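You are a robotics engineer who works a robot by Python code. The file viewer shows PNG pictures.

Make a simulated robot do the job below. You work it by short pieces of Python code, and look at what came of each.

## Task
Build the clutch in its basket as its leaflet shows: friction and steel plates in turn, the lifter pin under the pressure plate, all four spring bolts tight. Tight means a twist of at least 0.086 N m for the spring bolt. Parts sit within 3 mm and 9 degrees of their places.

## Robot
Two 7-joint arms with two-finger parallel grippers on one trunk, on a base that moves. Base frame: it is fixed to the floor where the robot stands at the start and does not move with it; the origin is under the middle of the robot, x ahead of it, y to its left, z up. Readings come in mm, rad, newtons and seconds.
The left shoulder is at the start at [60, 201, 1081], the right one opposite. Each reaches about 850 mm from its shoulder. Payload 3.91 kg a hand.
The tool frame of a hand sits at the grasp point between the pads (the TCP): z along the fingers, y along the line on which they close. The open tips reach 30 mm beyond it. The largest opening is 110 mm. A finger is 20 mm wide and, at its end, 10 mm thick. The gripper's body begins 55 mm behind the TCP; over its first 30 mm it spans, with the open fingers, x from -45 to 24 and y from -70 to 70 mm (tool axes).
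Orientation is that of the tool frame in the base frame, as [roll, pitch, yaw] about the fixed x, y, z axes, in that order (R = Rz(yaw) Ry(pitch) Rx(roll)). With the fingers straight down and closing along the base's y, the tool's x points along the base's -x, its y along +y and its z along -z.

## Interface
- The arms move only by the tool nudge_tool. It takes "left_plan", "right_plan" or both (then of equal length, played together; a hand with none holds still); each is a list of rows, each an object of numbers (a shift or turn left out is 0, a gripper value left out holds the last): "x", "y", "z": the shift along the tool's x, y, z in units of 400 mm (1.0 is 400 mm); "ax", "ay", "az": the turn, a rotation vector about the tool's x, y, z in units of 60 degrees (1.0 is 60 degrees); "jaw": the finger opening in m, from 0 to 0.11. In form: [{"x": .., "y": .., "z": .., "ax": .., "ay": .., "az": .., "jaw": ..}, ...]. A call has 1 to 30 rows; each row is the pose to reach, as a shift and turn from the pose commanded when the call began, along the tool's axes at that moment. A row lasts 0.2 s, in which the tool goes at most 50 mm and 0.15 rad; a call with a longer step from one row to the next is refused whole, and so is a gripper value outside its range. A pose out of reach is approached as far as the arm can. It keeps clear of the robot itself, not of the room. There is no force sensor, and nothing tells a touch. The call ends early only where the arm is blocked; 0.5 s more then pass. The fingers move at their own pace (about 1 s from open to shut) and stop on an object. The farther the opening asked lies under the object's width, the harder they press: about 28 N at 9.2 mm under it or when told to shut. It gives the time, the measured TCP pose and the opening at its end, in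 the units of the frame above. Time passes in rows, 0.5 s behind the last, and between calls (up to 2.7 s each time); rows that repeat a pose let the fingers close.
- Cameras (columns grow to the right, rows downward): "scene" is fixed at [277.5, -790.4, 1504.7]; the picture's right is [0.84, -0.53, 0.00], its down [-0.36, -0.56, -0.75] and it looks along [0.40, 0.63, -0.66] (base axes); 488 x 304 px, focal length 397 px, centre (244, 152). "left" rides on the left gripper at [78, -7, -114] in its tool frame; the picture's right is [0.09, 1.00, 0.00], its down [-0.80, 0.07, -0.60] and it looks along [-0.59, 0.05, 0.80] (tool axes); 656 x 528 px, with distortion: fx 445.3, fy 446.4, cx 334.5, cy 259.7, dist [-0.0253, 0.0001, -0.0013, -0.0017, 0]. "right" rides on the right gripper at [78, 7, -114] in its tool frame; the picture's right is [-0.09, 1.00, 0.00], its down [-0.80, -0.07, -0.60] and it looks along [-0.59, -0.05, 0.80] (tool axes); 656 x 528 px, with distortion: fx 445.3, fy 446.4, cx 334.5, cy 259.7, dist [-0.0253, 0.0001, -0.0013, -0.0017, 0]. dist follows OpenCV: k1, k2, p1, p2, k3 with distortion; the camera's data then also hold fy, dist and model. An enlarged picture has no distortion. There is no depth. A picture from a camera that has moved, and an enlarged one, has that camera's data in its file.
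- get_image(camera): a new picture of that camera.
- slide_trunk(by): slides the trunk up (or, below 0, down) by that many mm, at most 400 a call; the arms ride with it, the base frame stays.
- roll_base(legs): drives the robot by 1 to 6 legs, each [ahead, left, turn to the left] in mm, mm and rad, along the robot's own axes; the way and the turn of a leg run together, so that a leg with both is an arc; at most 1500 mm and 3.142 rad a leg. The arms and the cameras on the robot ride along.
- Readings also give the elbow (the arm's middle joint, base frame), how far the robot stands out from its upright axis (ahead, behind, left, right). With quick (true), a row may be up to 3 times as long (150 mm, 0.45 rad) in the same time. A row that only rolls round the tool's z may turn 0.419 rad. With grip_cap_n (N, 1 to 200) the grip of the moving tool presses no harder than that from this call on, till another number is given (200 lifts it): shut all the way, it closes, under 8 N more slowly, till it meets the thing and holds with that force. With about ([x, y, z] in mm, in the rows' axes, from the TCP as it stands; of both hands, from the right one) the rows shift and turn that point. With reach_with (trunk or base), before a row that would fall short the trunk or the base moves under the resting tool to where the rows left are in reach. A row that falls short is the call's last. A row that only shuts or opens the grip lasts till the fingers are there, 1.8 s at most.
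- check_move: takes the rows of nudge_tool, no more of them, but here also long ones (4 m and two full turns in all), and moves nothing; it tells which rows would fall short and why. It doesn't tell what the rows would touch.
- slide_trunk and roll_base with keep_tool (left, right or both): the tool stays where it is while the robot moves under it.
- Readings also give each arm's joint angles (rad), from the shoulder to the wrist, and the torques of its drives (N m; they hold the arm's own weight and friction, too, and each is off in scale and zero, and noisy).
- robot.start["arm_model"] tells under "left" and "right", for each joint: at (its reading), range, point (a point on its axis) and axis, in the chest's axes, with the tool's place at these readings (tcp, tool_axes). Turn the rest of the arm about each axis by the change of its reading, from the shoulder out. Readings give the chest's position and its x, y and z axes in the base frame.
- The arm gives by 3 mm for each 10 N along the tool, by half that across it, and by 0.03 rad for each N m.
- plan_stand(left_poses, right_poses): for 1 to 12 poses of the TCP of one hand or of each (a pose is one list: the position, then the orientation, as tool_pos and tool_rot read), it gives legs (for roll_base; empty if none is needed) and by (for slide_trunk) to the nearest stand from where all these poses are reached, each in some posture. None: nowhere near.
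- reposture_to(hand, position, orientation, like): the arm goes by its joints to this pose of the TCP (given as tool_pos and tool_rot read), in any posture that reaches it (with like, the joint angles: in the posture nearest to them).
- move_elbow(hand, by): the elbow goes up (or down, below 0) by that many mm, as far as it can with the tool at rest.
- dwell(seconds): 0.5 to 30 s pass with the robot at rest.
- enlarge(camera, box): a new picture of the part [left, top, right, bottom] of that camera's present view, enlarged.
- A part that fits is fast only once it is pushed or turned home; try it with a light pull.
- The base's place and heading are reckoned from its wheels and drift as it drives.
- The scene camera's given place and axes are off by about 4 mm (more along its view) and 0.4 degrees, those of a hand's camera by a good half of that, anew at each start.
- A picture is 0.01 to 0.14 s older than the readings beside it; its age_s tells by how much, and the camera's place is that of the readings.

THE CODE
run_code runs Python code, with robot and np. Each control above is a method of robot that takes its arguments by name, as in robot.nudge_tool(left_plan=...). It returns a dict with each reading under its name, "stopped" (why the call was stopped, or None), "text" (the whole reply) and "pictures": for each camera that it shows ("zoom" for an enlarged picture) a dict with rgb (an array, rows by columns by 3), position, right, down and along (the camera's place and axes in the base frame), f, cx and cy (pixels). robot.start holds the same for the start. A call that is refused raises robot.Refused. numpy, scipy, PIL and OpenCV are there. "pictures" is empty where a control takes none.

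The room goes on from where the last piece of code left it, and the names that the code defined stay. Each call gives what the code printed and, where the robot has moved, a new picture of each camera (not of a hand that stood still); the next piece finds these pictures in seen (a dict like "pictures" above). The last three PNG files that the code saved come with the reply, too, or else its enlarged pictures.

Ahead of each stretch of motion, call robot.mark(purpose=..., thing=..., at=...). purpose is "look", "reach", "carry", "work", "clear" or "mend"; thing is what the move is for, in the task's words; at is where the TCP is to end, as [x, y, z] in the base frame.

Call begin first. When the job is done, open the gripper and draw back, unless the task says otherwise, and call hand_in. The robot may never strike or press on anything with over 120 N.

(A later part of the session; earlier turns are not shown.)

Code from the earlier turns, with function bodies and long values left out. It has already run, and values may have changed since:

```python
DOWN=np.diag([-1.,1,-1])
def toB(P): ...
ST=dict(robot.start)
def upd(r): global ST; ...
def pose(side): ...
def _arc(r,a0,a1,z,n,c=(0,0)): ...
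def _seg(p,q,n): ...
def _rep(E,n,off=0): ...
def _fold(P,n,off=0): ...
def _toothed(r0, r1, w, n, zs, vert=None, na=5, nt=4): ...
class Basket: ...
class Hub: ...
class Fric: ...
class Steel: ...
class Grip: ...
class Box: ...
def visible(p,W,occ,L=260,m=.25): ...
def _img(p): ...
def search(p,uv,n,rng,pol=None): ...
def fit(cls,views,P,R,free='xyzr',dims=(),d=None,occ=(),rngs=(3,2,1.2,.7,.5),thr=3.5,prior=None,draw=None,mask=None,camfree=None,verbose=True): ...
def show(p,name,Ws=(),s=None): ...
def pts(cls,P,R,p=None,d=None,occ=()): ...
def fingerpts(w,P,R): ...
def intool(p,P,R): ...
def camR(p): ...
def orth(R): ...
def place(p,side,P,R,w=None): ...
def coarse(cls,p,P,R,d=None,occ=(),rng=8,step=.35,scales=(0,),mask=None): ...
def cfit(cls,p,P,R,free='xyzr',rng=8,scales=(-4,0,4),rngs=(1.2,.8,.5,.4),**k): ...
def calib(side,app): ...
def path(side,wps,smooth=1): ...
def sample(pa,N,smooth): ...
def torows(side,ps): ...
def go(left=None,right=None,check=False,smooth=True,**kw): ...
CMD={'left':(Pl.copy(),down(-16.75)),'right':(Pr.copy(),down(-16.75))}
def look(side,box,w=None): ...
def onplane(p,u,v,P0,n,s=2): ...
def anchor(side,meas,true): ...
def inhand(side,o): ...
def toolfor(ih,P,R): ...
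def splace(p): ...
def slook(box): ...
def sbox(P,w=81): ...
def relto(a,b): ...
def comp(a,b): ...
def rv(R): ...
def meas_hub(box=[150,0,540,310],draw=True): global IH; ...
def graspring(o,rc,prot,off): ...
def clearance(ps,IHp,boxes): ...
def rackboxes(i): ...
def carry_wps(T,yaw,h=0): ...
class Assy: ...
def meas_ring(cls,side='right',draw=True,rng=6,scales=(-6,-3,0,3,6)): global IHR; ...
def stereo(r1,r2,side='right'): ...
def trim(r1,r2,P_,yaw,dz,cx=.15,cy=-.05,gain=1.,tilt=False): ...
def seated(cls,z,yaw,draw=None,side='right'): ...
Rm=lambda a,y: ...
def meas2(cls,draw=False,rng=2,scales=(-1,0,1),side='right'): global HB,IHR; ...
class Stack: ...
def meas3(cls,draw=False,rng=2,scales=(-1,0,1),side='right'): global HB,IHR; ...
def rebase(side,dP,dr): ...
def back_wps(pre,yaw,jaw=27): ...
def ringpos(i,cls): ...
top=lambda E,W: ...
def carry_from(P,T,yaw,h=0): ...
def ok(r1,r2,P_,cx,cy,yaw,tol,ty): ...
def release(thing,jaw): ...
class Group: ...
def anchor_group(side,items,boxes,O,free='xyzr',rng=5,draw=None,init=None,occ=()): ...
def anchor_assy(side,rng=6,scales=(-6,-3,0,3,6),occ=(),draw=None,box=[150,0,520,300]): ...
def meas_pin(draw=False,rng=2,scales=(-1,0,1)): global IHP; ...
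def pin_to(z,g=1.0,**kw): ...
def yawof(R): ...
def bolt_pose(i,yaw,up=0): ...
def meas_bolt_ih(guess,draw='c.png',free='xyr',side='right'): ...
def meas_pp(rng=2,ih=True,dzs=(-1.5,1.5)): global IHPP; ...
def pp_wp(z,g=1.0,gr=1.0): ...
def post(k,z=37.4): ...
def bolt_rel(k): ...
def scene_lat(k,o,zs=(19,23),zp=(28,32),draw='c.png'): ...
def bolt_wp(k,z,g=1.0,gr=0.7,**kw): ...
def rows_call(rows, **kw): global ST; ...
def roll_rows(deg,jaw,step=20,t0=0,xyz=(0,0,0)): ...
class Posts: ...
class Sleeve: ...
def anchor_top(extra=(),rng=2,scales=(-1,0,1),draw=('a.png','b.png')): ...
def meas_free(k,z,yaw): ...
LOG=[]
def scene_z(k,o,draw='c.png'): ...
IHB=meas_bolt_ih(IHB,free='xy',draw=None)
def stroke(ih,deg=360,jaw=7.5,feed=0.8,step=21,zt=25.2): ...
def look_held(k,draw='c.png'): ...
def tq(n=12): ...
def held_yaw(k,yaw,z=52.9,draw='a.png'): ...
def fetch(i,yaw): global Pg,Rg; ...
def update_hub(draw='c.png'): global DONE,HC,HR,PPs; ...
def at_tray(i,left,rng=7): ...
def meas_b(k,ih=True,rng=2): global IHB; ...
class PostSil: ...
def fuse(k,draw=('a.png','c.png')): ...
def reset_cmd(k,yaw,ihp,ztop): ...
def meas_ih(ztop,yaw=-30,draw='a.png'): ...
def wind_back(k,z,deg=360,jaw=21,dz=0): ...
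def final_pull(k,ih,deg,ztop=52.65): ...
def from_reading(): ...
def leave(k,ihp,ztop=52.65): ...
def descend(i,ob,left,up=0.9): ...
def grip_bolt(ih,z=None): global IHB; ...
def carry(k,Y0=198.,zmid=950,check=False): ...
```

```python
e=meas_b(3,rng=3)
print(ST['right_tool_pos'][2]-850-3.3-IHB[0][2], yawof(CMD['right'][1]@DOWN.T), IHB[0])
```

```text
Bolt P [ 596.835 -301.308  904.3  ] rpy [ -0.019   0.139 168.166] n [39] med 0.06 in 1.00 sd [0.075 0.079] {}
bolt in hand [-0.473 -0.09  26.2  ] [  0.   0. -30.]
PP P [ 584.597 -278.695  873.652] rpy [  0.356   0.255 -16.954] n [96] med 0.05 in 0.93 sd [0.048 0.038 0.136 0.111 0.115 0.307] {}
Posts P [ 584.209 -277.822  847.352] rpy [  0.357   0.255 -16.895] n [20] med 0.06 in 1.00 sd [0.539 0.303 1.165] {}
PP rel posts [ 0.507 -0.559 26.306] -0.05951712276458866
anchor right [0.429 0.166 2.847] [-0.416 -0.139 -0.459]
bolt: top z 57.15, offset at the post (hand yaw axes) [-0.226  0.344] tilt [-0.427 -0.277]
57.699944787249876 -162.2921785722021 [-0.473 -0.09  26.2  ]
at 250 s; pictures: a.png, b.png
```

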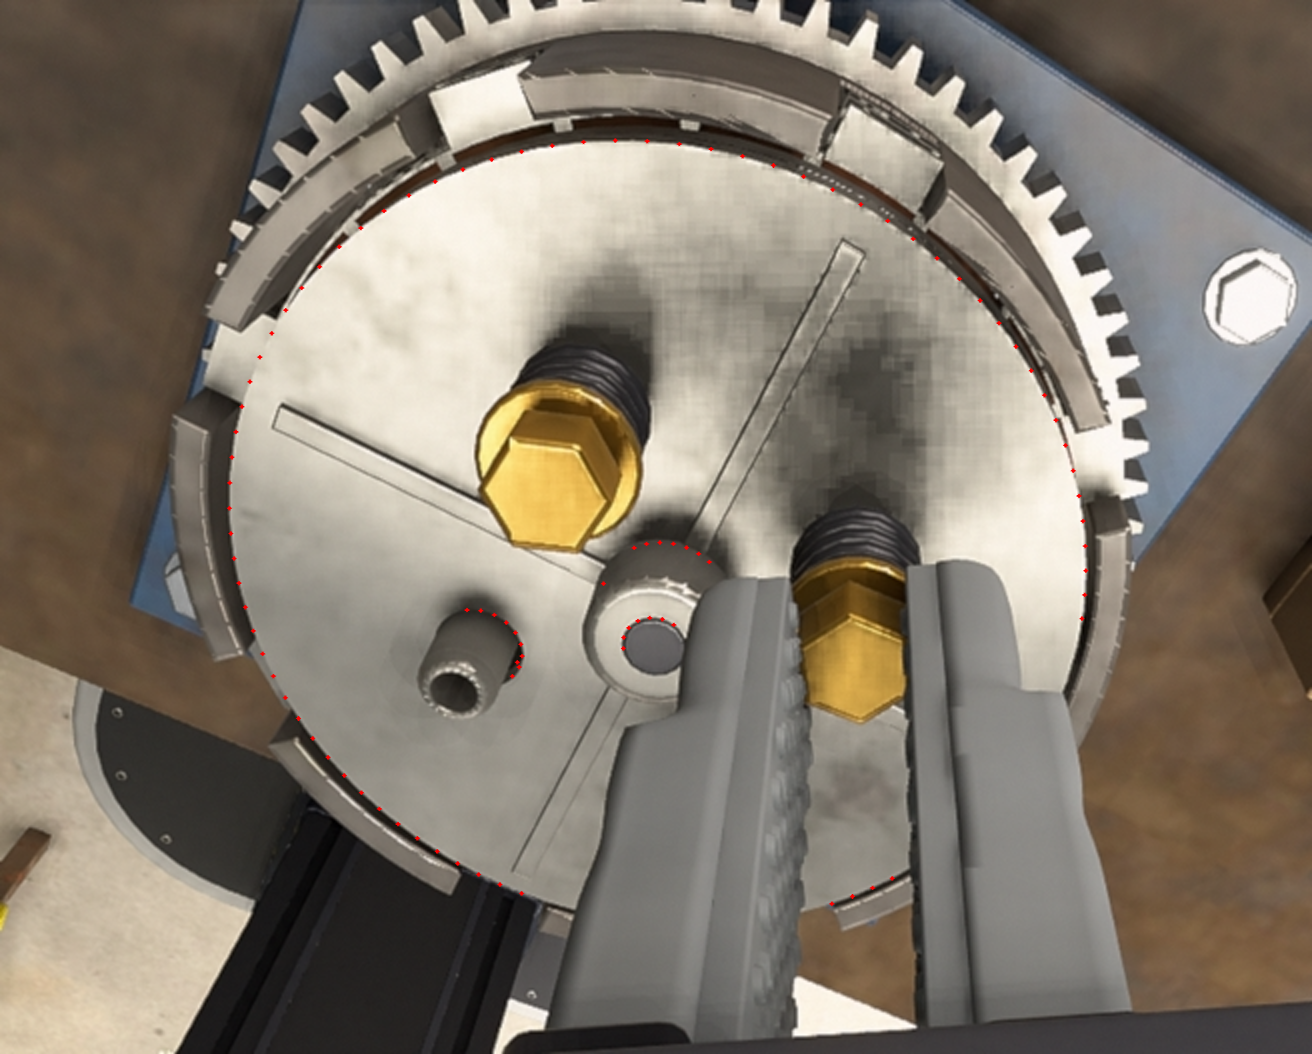

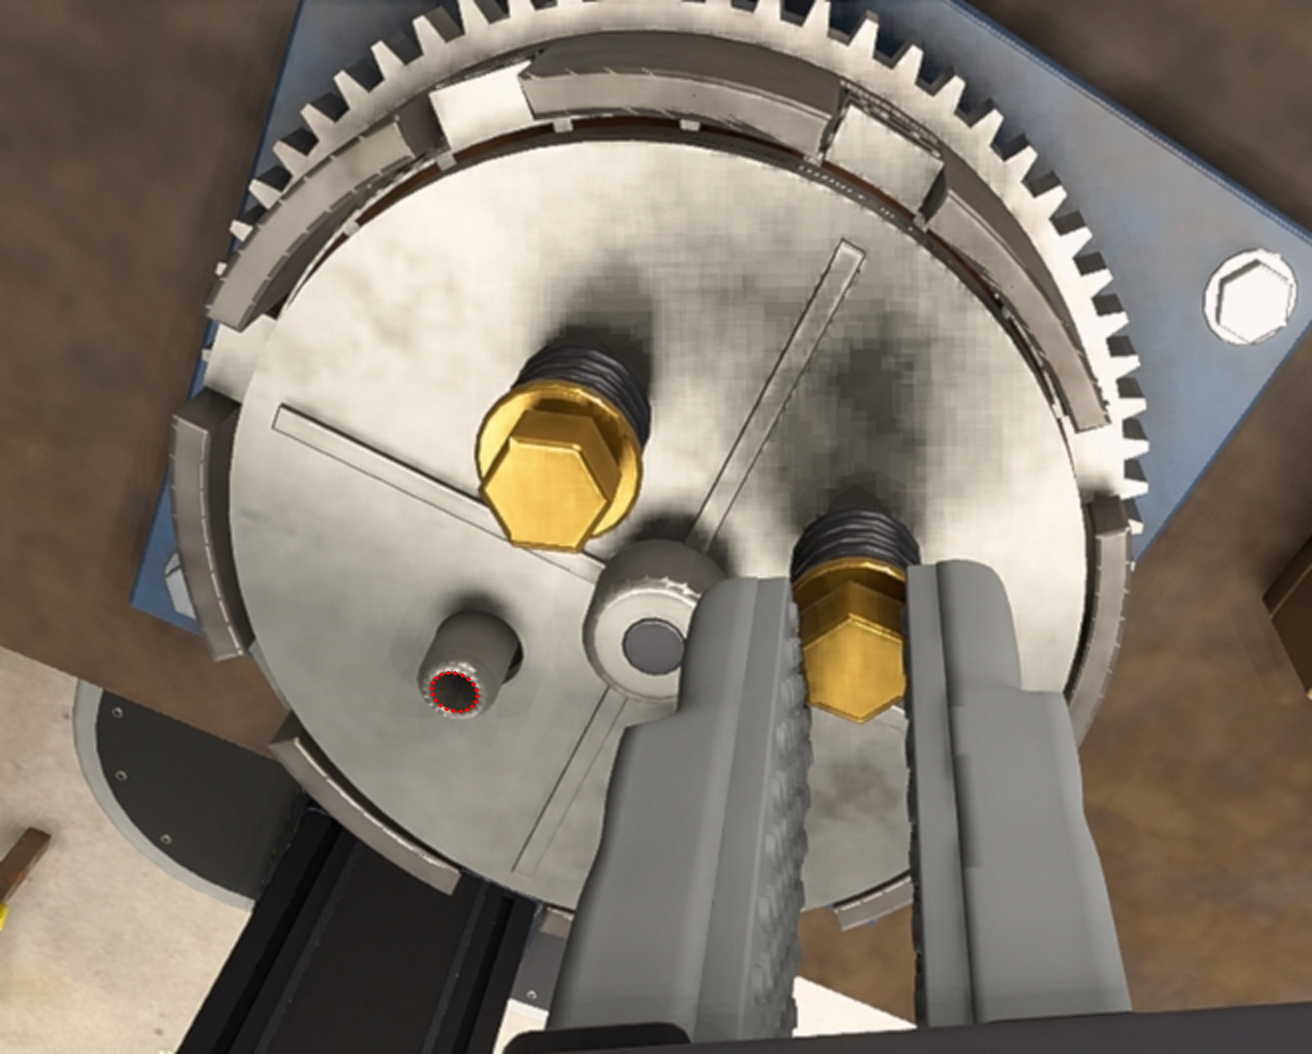

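```python
print([(round(l[0]),l[1],round(l[2],2),round(l[3],1)) for l in LOG])
reset_cmd(3,197.7,IHB[0],56.6)
robot.mark(purpose='work',thing='spring bolt',at=[float(v) for v in CMD['right'][0]])
r=rows_call(roll_rows(360,4,step=20))
scene_z(3,comp(CMD['right'],IHB))
ih=meas_ih(55.6)
```

```text
[(147, 2, np.float64(55.52), np.float64(164.6)), (153, 2, np.float64(54.12), np.float64(163.6)), (157, 2, np.float64(54.43), np.float64(166.5)), (167, 2, np.float64(54.29), np.float64(165.0)), (178, 2, np.float64(53.12), np.float64(48.5)), (186, 2, np.float64(53.3), np.float64(29.6)), (205, 0, np.float64(55.6), np.float64(165.4)), (215, 0, np.float64(54.97), np.float64(166.0)), (224, 0, np.float64(54.04), np.float64(163.6)), (234, 0, np.float64(52.96), np.float64(-37.0)), (239, 2, np.float64(52.64), np.float64(29.5)), (239, 0, np.float64(52.49), np.float64(-53.0)), (250, 3, np.float64(55.54), np.float64(164.4))]
t 253.7 stopped None pos [593.9, -302.0, 934.1] rot err [-0.038  0.229  0.348] grip 11.3 q [-1.126, 1.278, -1.206, 1.564, 0.89, 1.136, 2.347] tq [-4.48, -13.99, -4.28, -3.49, 0.03, 0.13, 0.08]
Bolt P [ 596.797 -301.958  905.888] rpy [  0.      0.    171.383] n [35] med 0.08 in 0.87 sd [0.068 0.107 1.543] {}
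scene: top z 55.10 lateral [ 0.113 -0.075] yaw 171.4
Bolt P [ 597.62  -301.217  907.6  ] rpy [  0.      0.    168.256] n [39] med 0.02 in 1.00 sd [0.053 0.088 0.924] {}
in hand [ 0.015  0.047 25.2  ] yaw -29.4
at 254 s; pictures: scene, c.png, a.png
```

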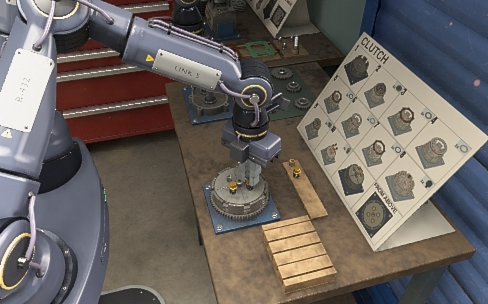

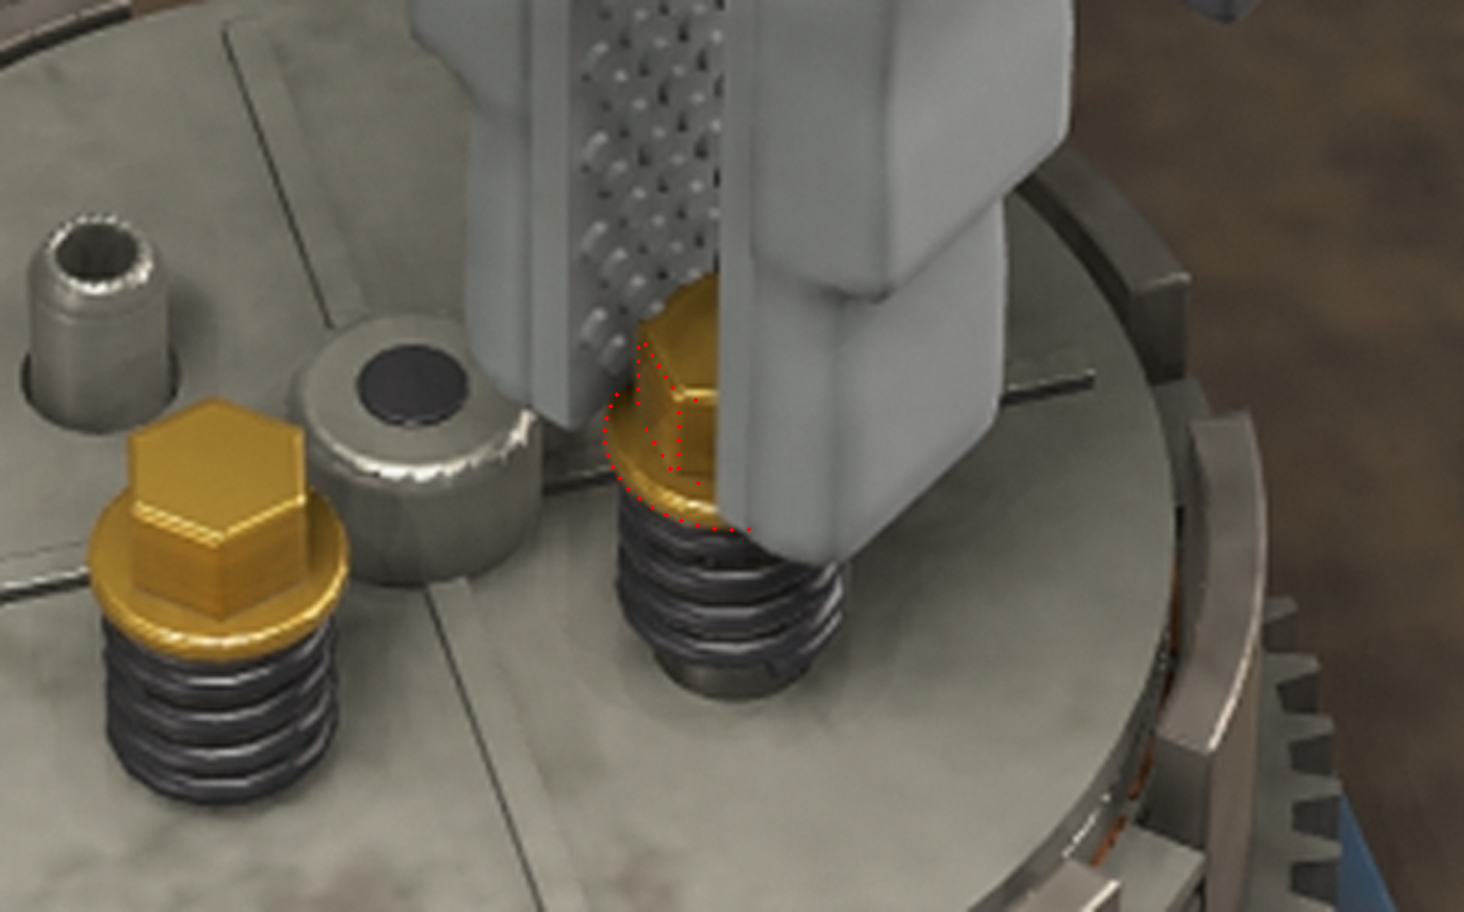

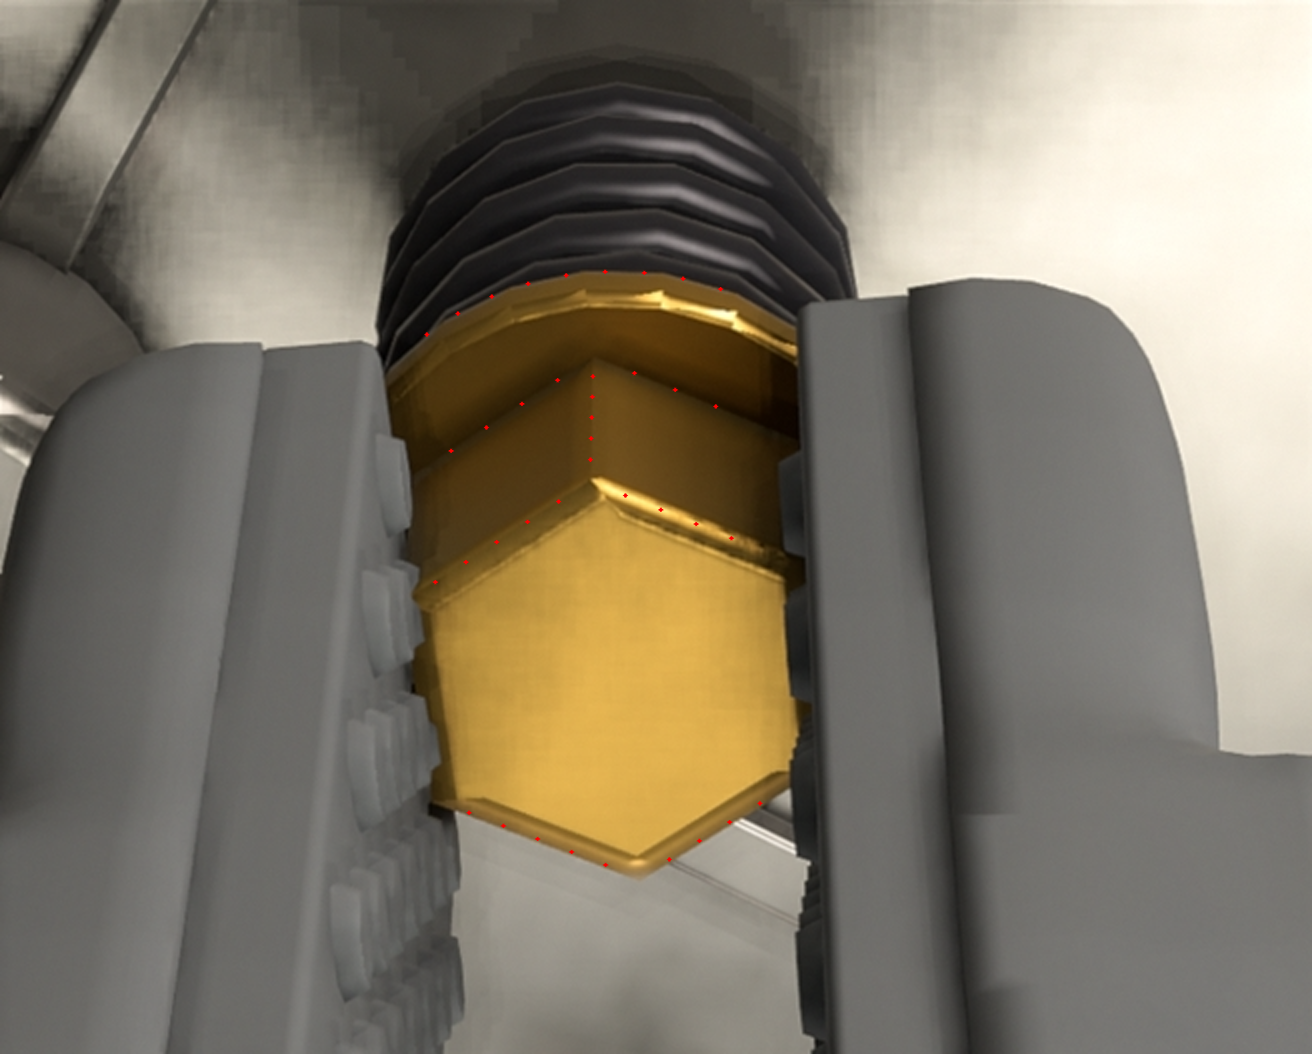

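```python
ih=wind_back(3,55.6,dz=-1.3)
```

```text
t 258.6 stopped None pos [595.5, -303.5, 937.1] rot err [0.268 0.027 0.577] grip 21.2 q [-0.3, 0.853, 0.211, 1.564, -0.576, 0.979, -2.915] tq [-5.34, -16.07, 3.35, -4.4, 0.0, -0.1, 0.05]
Bolt P [ 595.615 -300.786  905.9  ] rpy [  0.      0.    168.762] n [97] med 0.07 in 0.96 sd [0.042 0.037 0.552] {}
in hand [-1.764 -0.973 28.2  ] yaw -28.9
Bolt P [ 596.995 -300.968  905.675] rpy [  0.      0.    170.335] n [59] med 0.10 in 0.82 sd [0.062 0.077 0.666] {}
scene: top z 55.83 lateral [-0.204  0.135] yaw 170.3
at 259 s; pictures: scene, right, a.png, c.png
```

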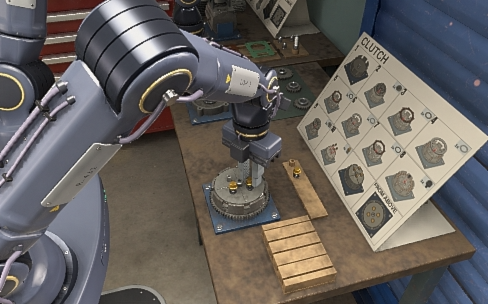

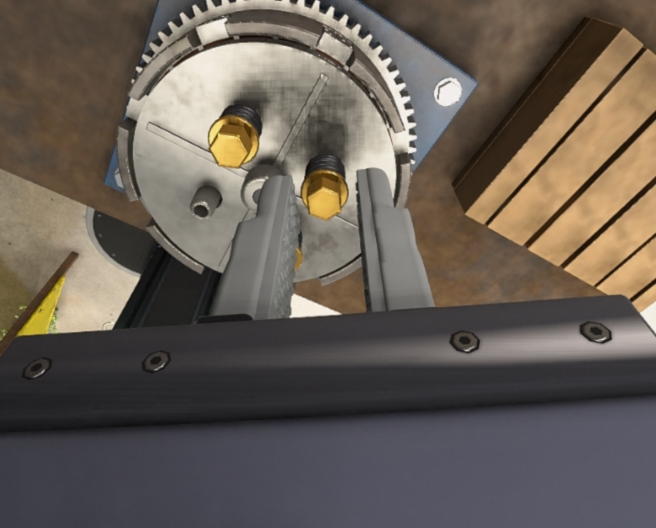

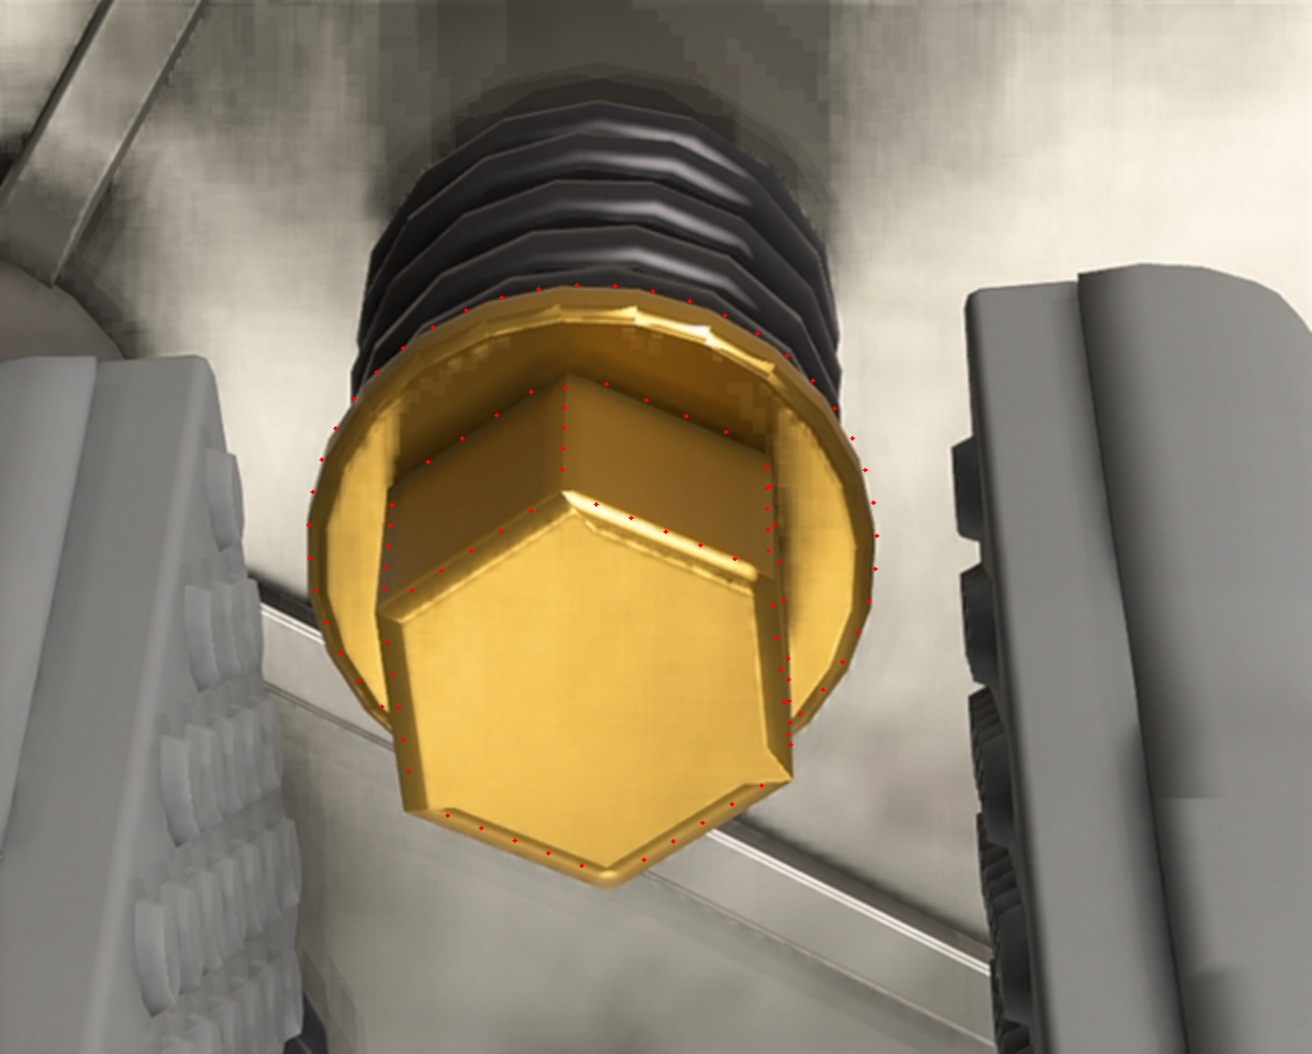

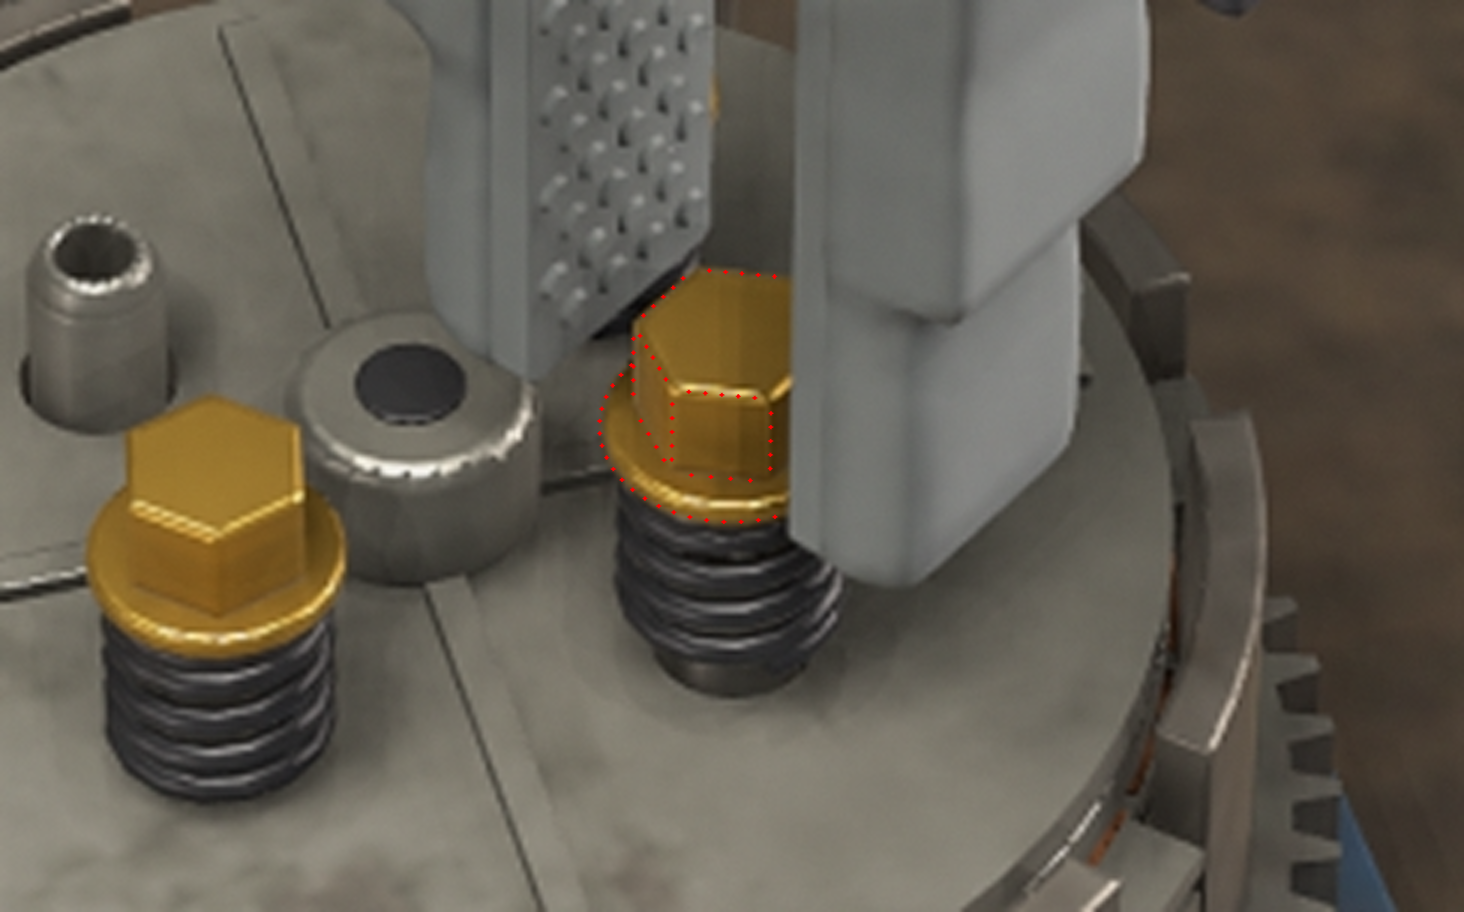

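```python
r=stroke(ih,feed=0.9,zt=25.5)
ih=wind_back(3,54.6)
```

```text
trim [-0.482 -0.412  1.35 ] 0
t 263.5 stopped None pos [593.4, -302.5, 934.6] rot err [ 0.246 -0.282  0.177] grip 11.5 q [-1.129, 1.279, -1.208, 1.574, 0.902, 1.126, 2.342] tq [-4.68, -14.05, -3.84, -3.73, 0.24, 0.26, 0.02]
t 267.9 stopped None pos [593.6, -302.9, 934.1] rot err [ 0.212 -0.172  0.463] grip 21.5 q [-0.309, 0.855, 0.195, 1.574, -0.572, 0.962, -2.911] tq [-5.34, -16.15, 3.24, -4.38, 0.06, -0.09, 0.07]
Bolt P [ 597.448 -301.421  905.35 ] rpy [  0.      0.    168.854] n [96] med 0.08 in 0.95 sd [0.044 0.041 0.552] {}
in hand [-1.02  -0.282 26.2  ] yaw -28.8
Bolt P [ 596.639 -300.983  904.675] rpy [  0.      0.    169.498] n [49] med 0.12 in 0.83 sd [0.089 0.11  3.129] {}
scene: top z 54.62 lateral [-0.446  0.294] yaw 169.5
at 268 s; pictures: scene, right, a.png, c.png
```

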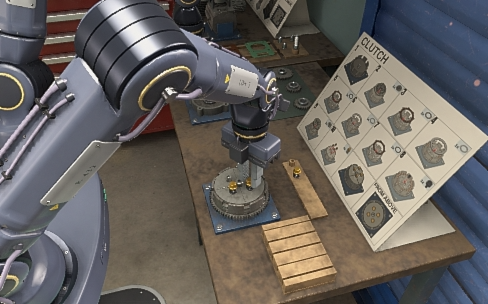

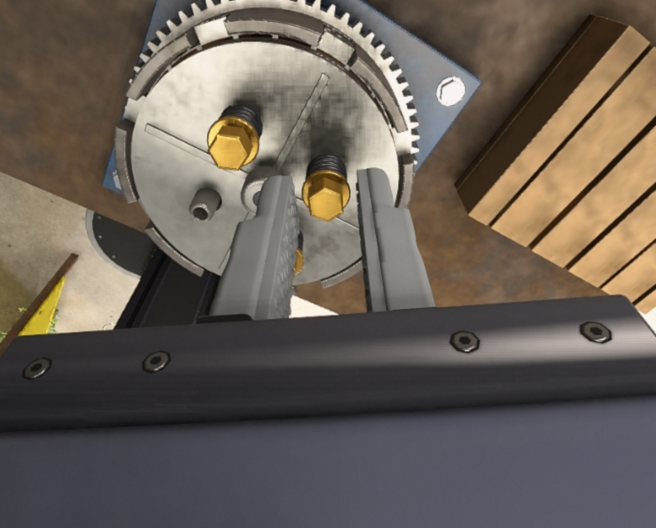

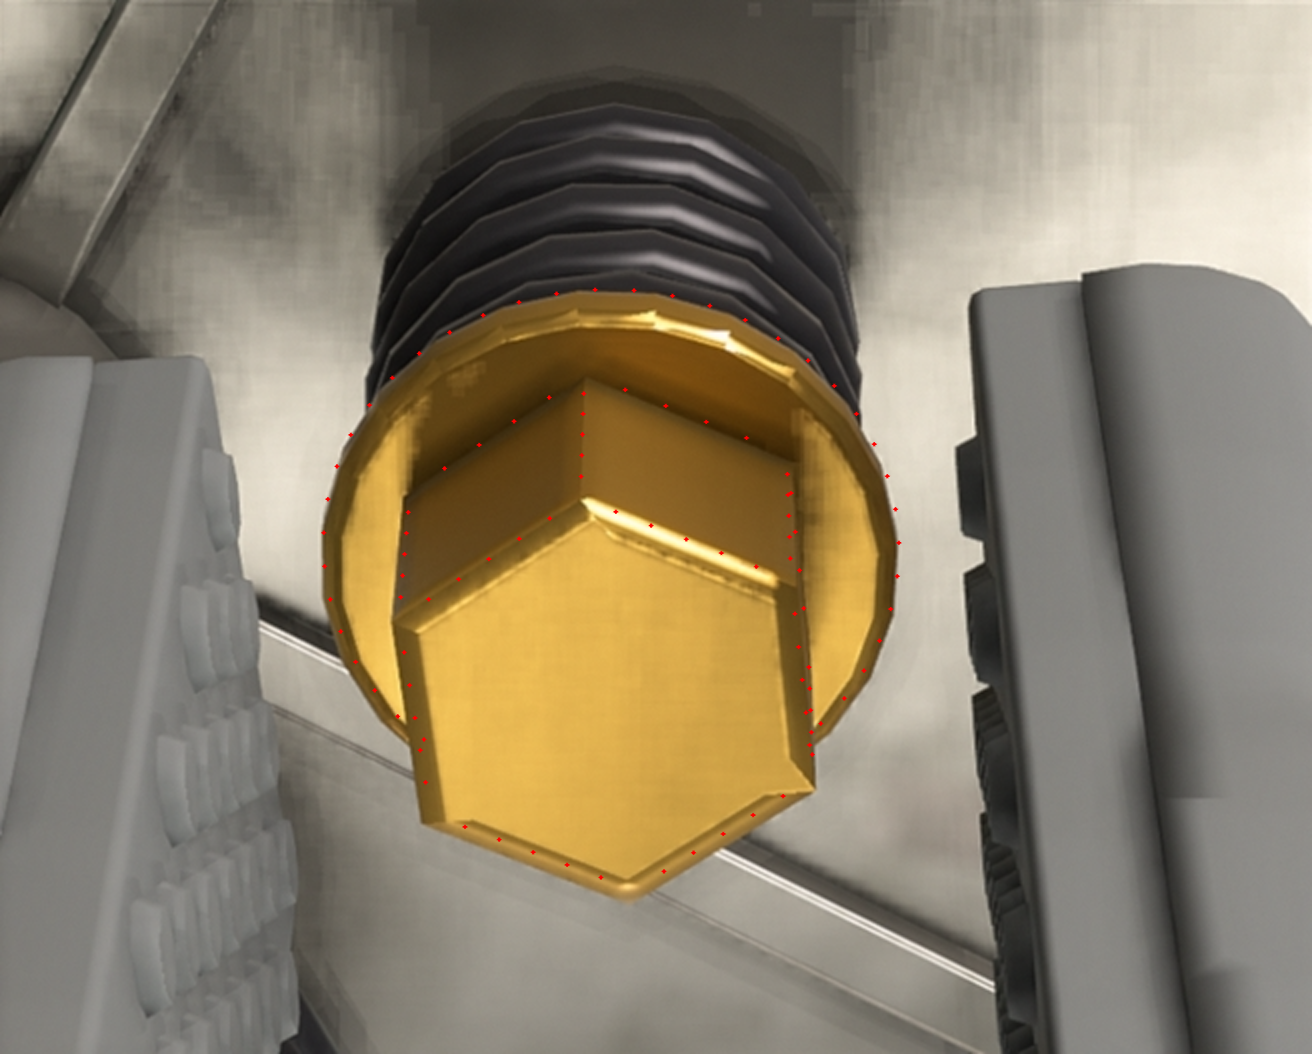

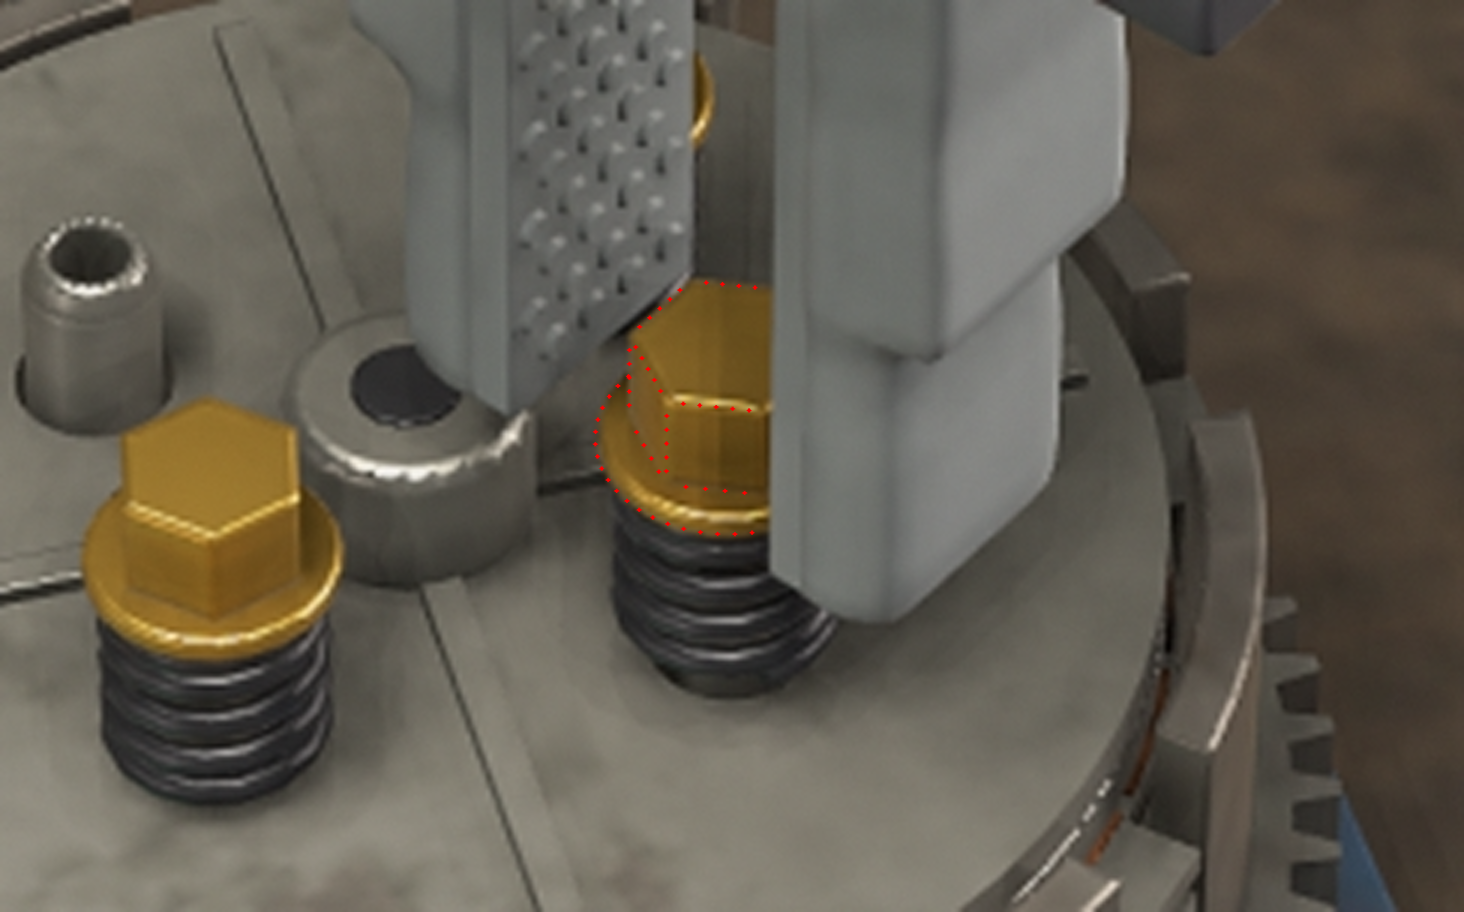

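```python
r=stroke(ih,feed=0.9,zt=25.5)
ih=wind_back(3,53.6)
```

```text
trim [0. 0. 0.] 0
t 272.8 stopped None pos [593.2, -301.9, 932.5] rot err [ 0.285 -0.029 -0.11 ] grip 11.3 q [-1.131, 1.288, -1.216, 1.573, 0.911, 1.134, 2.34] tq [-4.8, -14.2, -3.91, -3.52, 0.08, 0.32, 0.05]
t 277.4 stopped None pos [593.5, -301.6, 932.4] rot err [ 0.266 -0.155  0.52 ] grip 21.5 q [-0.3, 0.857, 0.208, 1.573, -0.578, 0.967, -2.908] tq [-5.39, -15.96, 3.47, -4.38, 0.12, -0.09, 0.02]
Bolt P [ 597.569 -301.811  904.4  ] rpy [  0.      0.    168.891] n [96] med 0.07 in 0.98 sd [0.04  0.036 0.54 ] {}
in hand [-0.76   0.406 25.5  ] yaw -28.8
Bolt P [ 596.603 -300.874  903.675] rpy [  0.      0.    167.886] n [49] med 0.08 in 0.79 sd [0.069 0.072 1.502] {}
scene: top z 53.70 lateral [-0.521  0.344] yaw 167.9
at 277 s; pictures: scene, a.png, c.png
```

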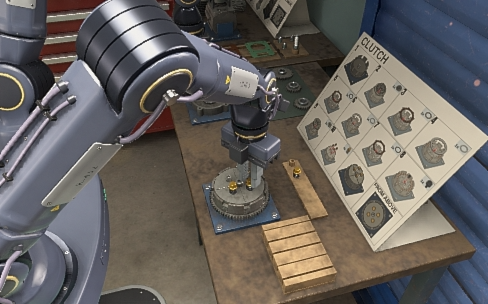

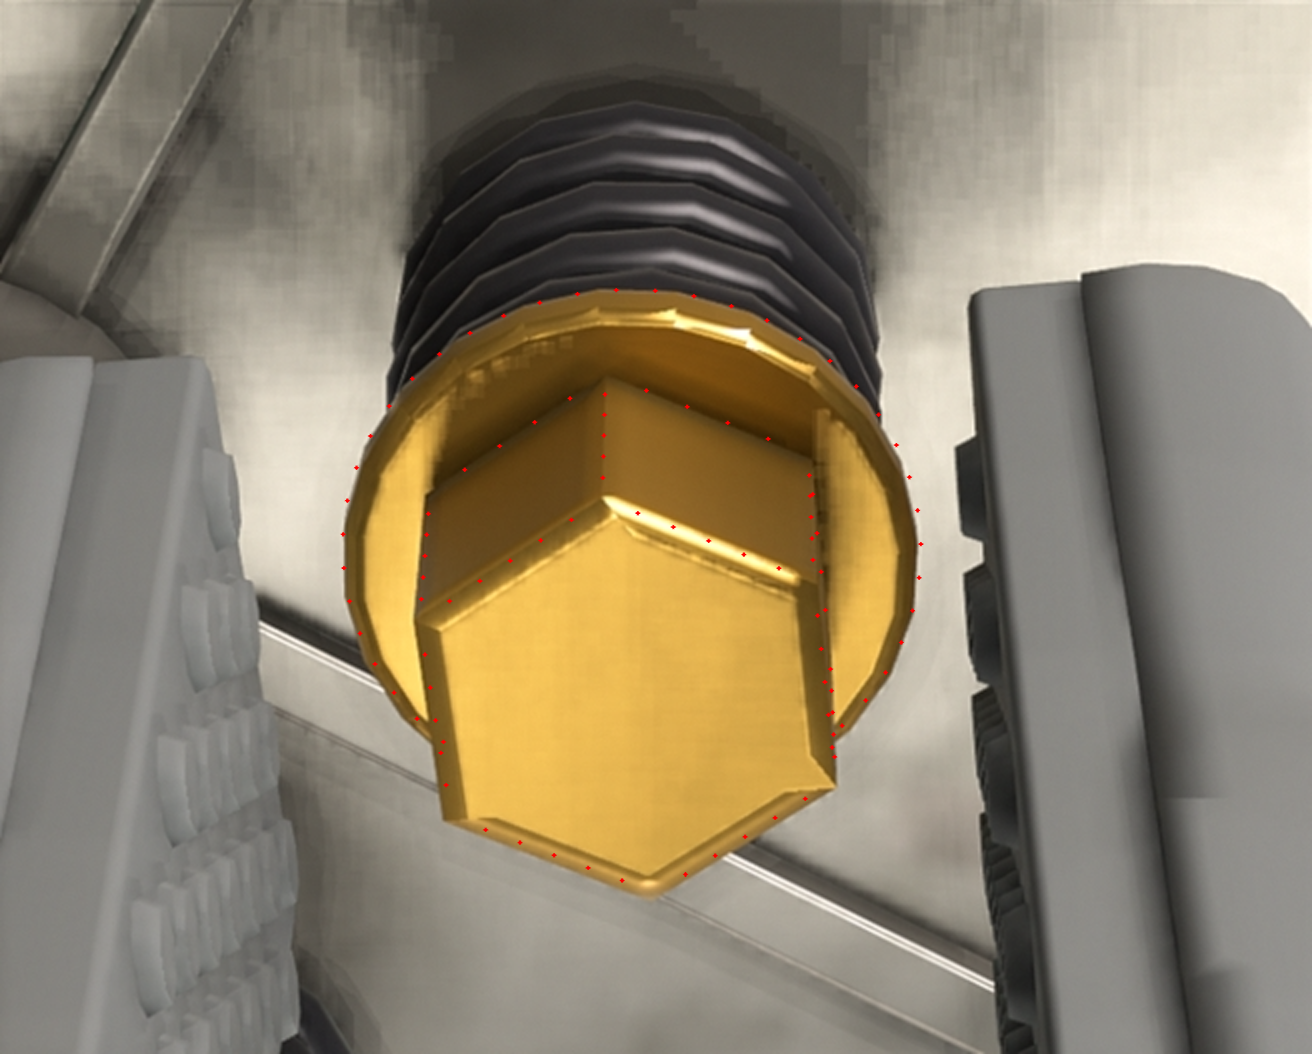

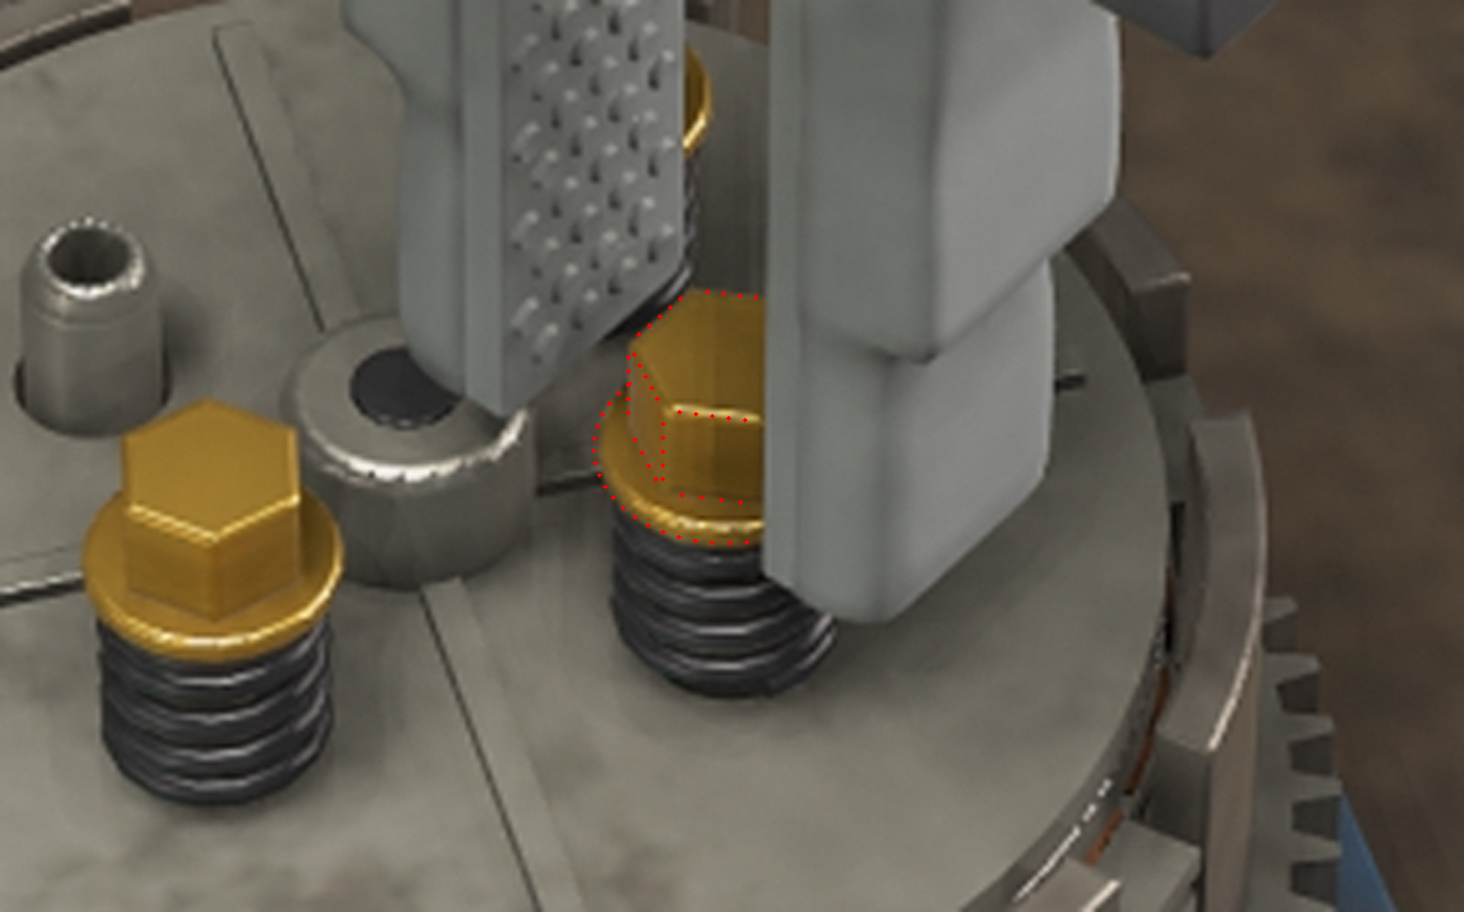

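```python
r=stroke(ih,feed=0.9,zt=25.5)
ih=wind_back(3,52.7,deg=180)
```

```text
trim [0. 0. 0.] 0
t 282.4 stopped None pos [594.5, -301.9, 931.5] rot err [-0.05   0.044  0.062] grip 11.5 q [-1.131, 1.295, -1.216, 1.571, 0.915, 1.134, 2.337] tq [-4.23, -16.21, -4.46, -3.79, 0.21, 0.15, 0.06]
t 285.3 stopped None pos [594.3, -302.0, 931.3] rot err [ 0.231 -0.046  0.44 ] grip 21.4 q [-0.805, 0.932, -0.555, 1.574, 0.159, 0.869, -0.302] tq [-4.75, -14.65, -0.34, -4.97, 0.15, -0.03, 0.02]
Bolt P [ 597.65  -300.534  902.9  ] rpy [  0.      0.    -11.621] n [93] med 0.07 in 0.95 sd [0.048 0.035 0.828] {}
in hand [-1.565 -0.202 25.3  ] yaw -29.3
Bolt P [ 597.039 -300.998  902.513] rpy [ 0.     0.    -5.847] n [41] med 0.05 in 0.84 sd [0.07  0.072 1.318] {}
scene: top z 52.67 lateral [-0.161  0.106] yaw -5.8
at 285 s; pictures: scene, right, a.png, c.png
```

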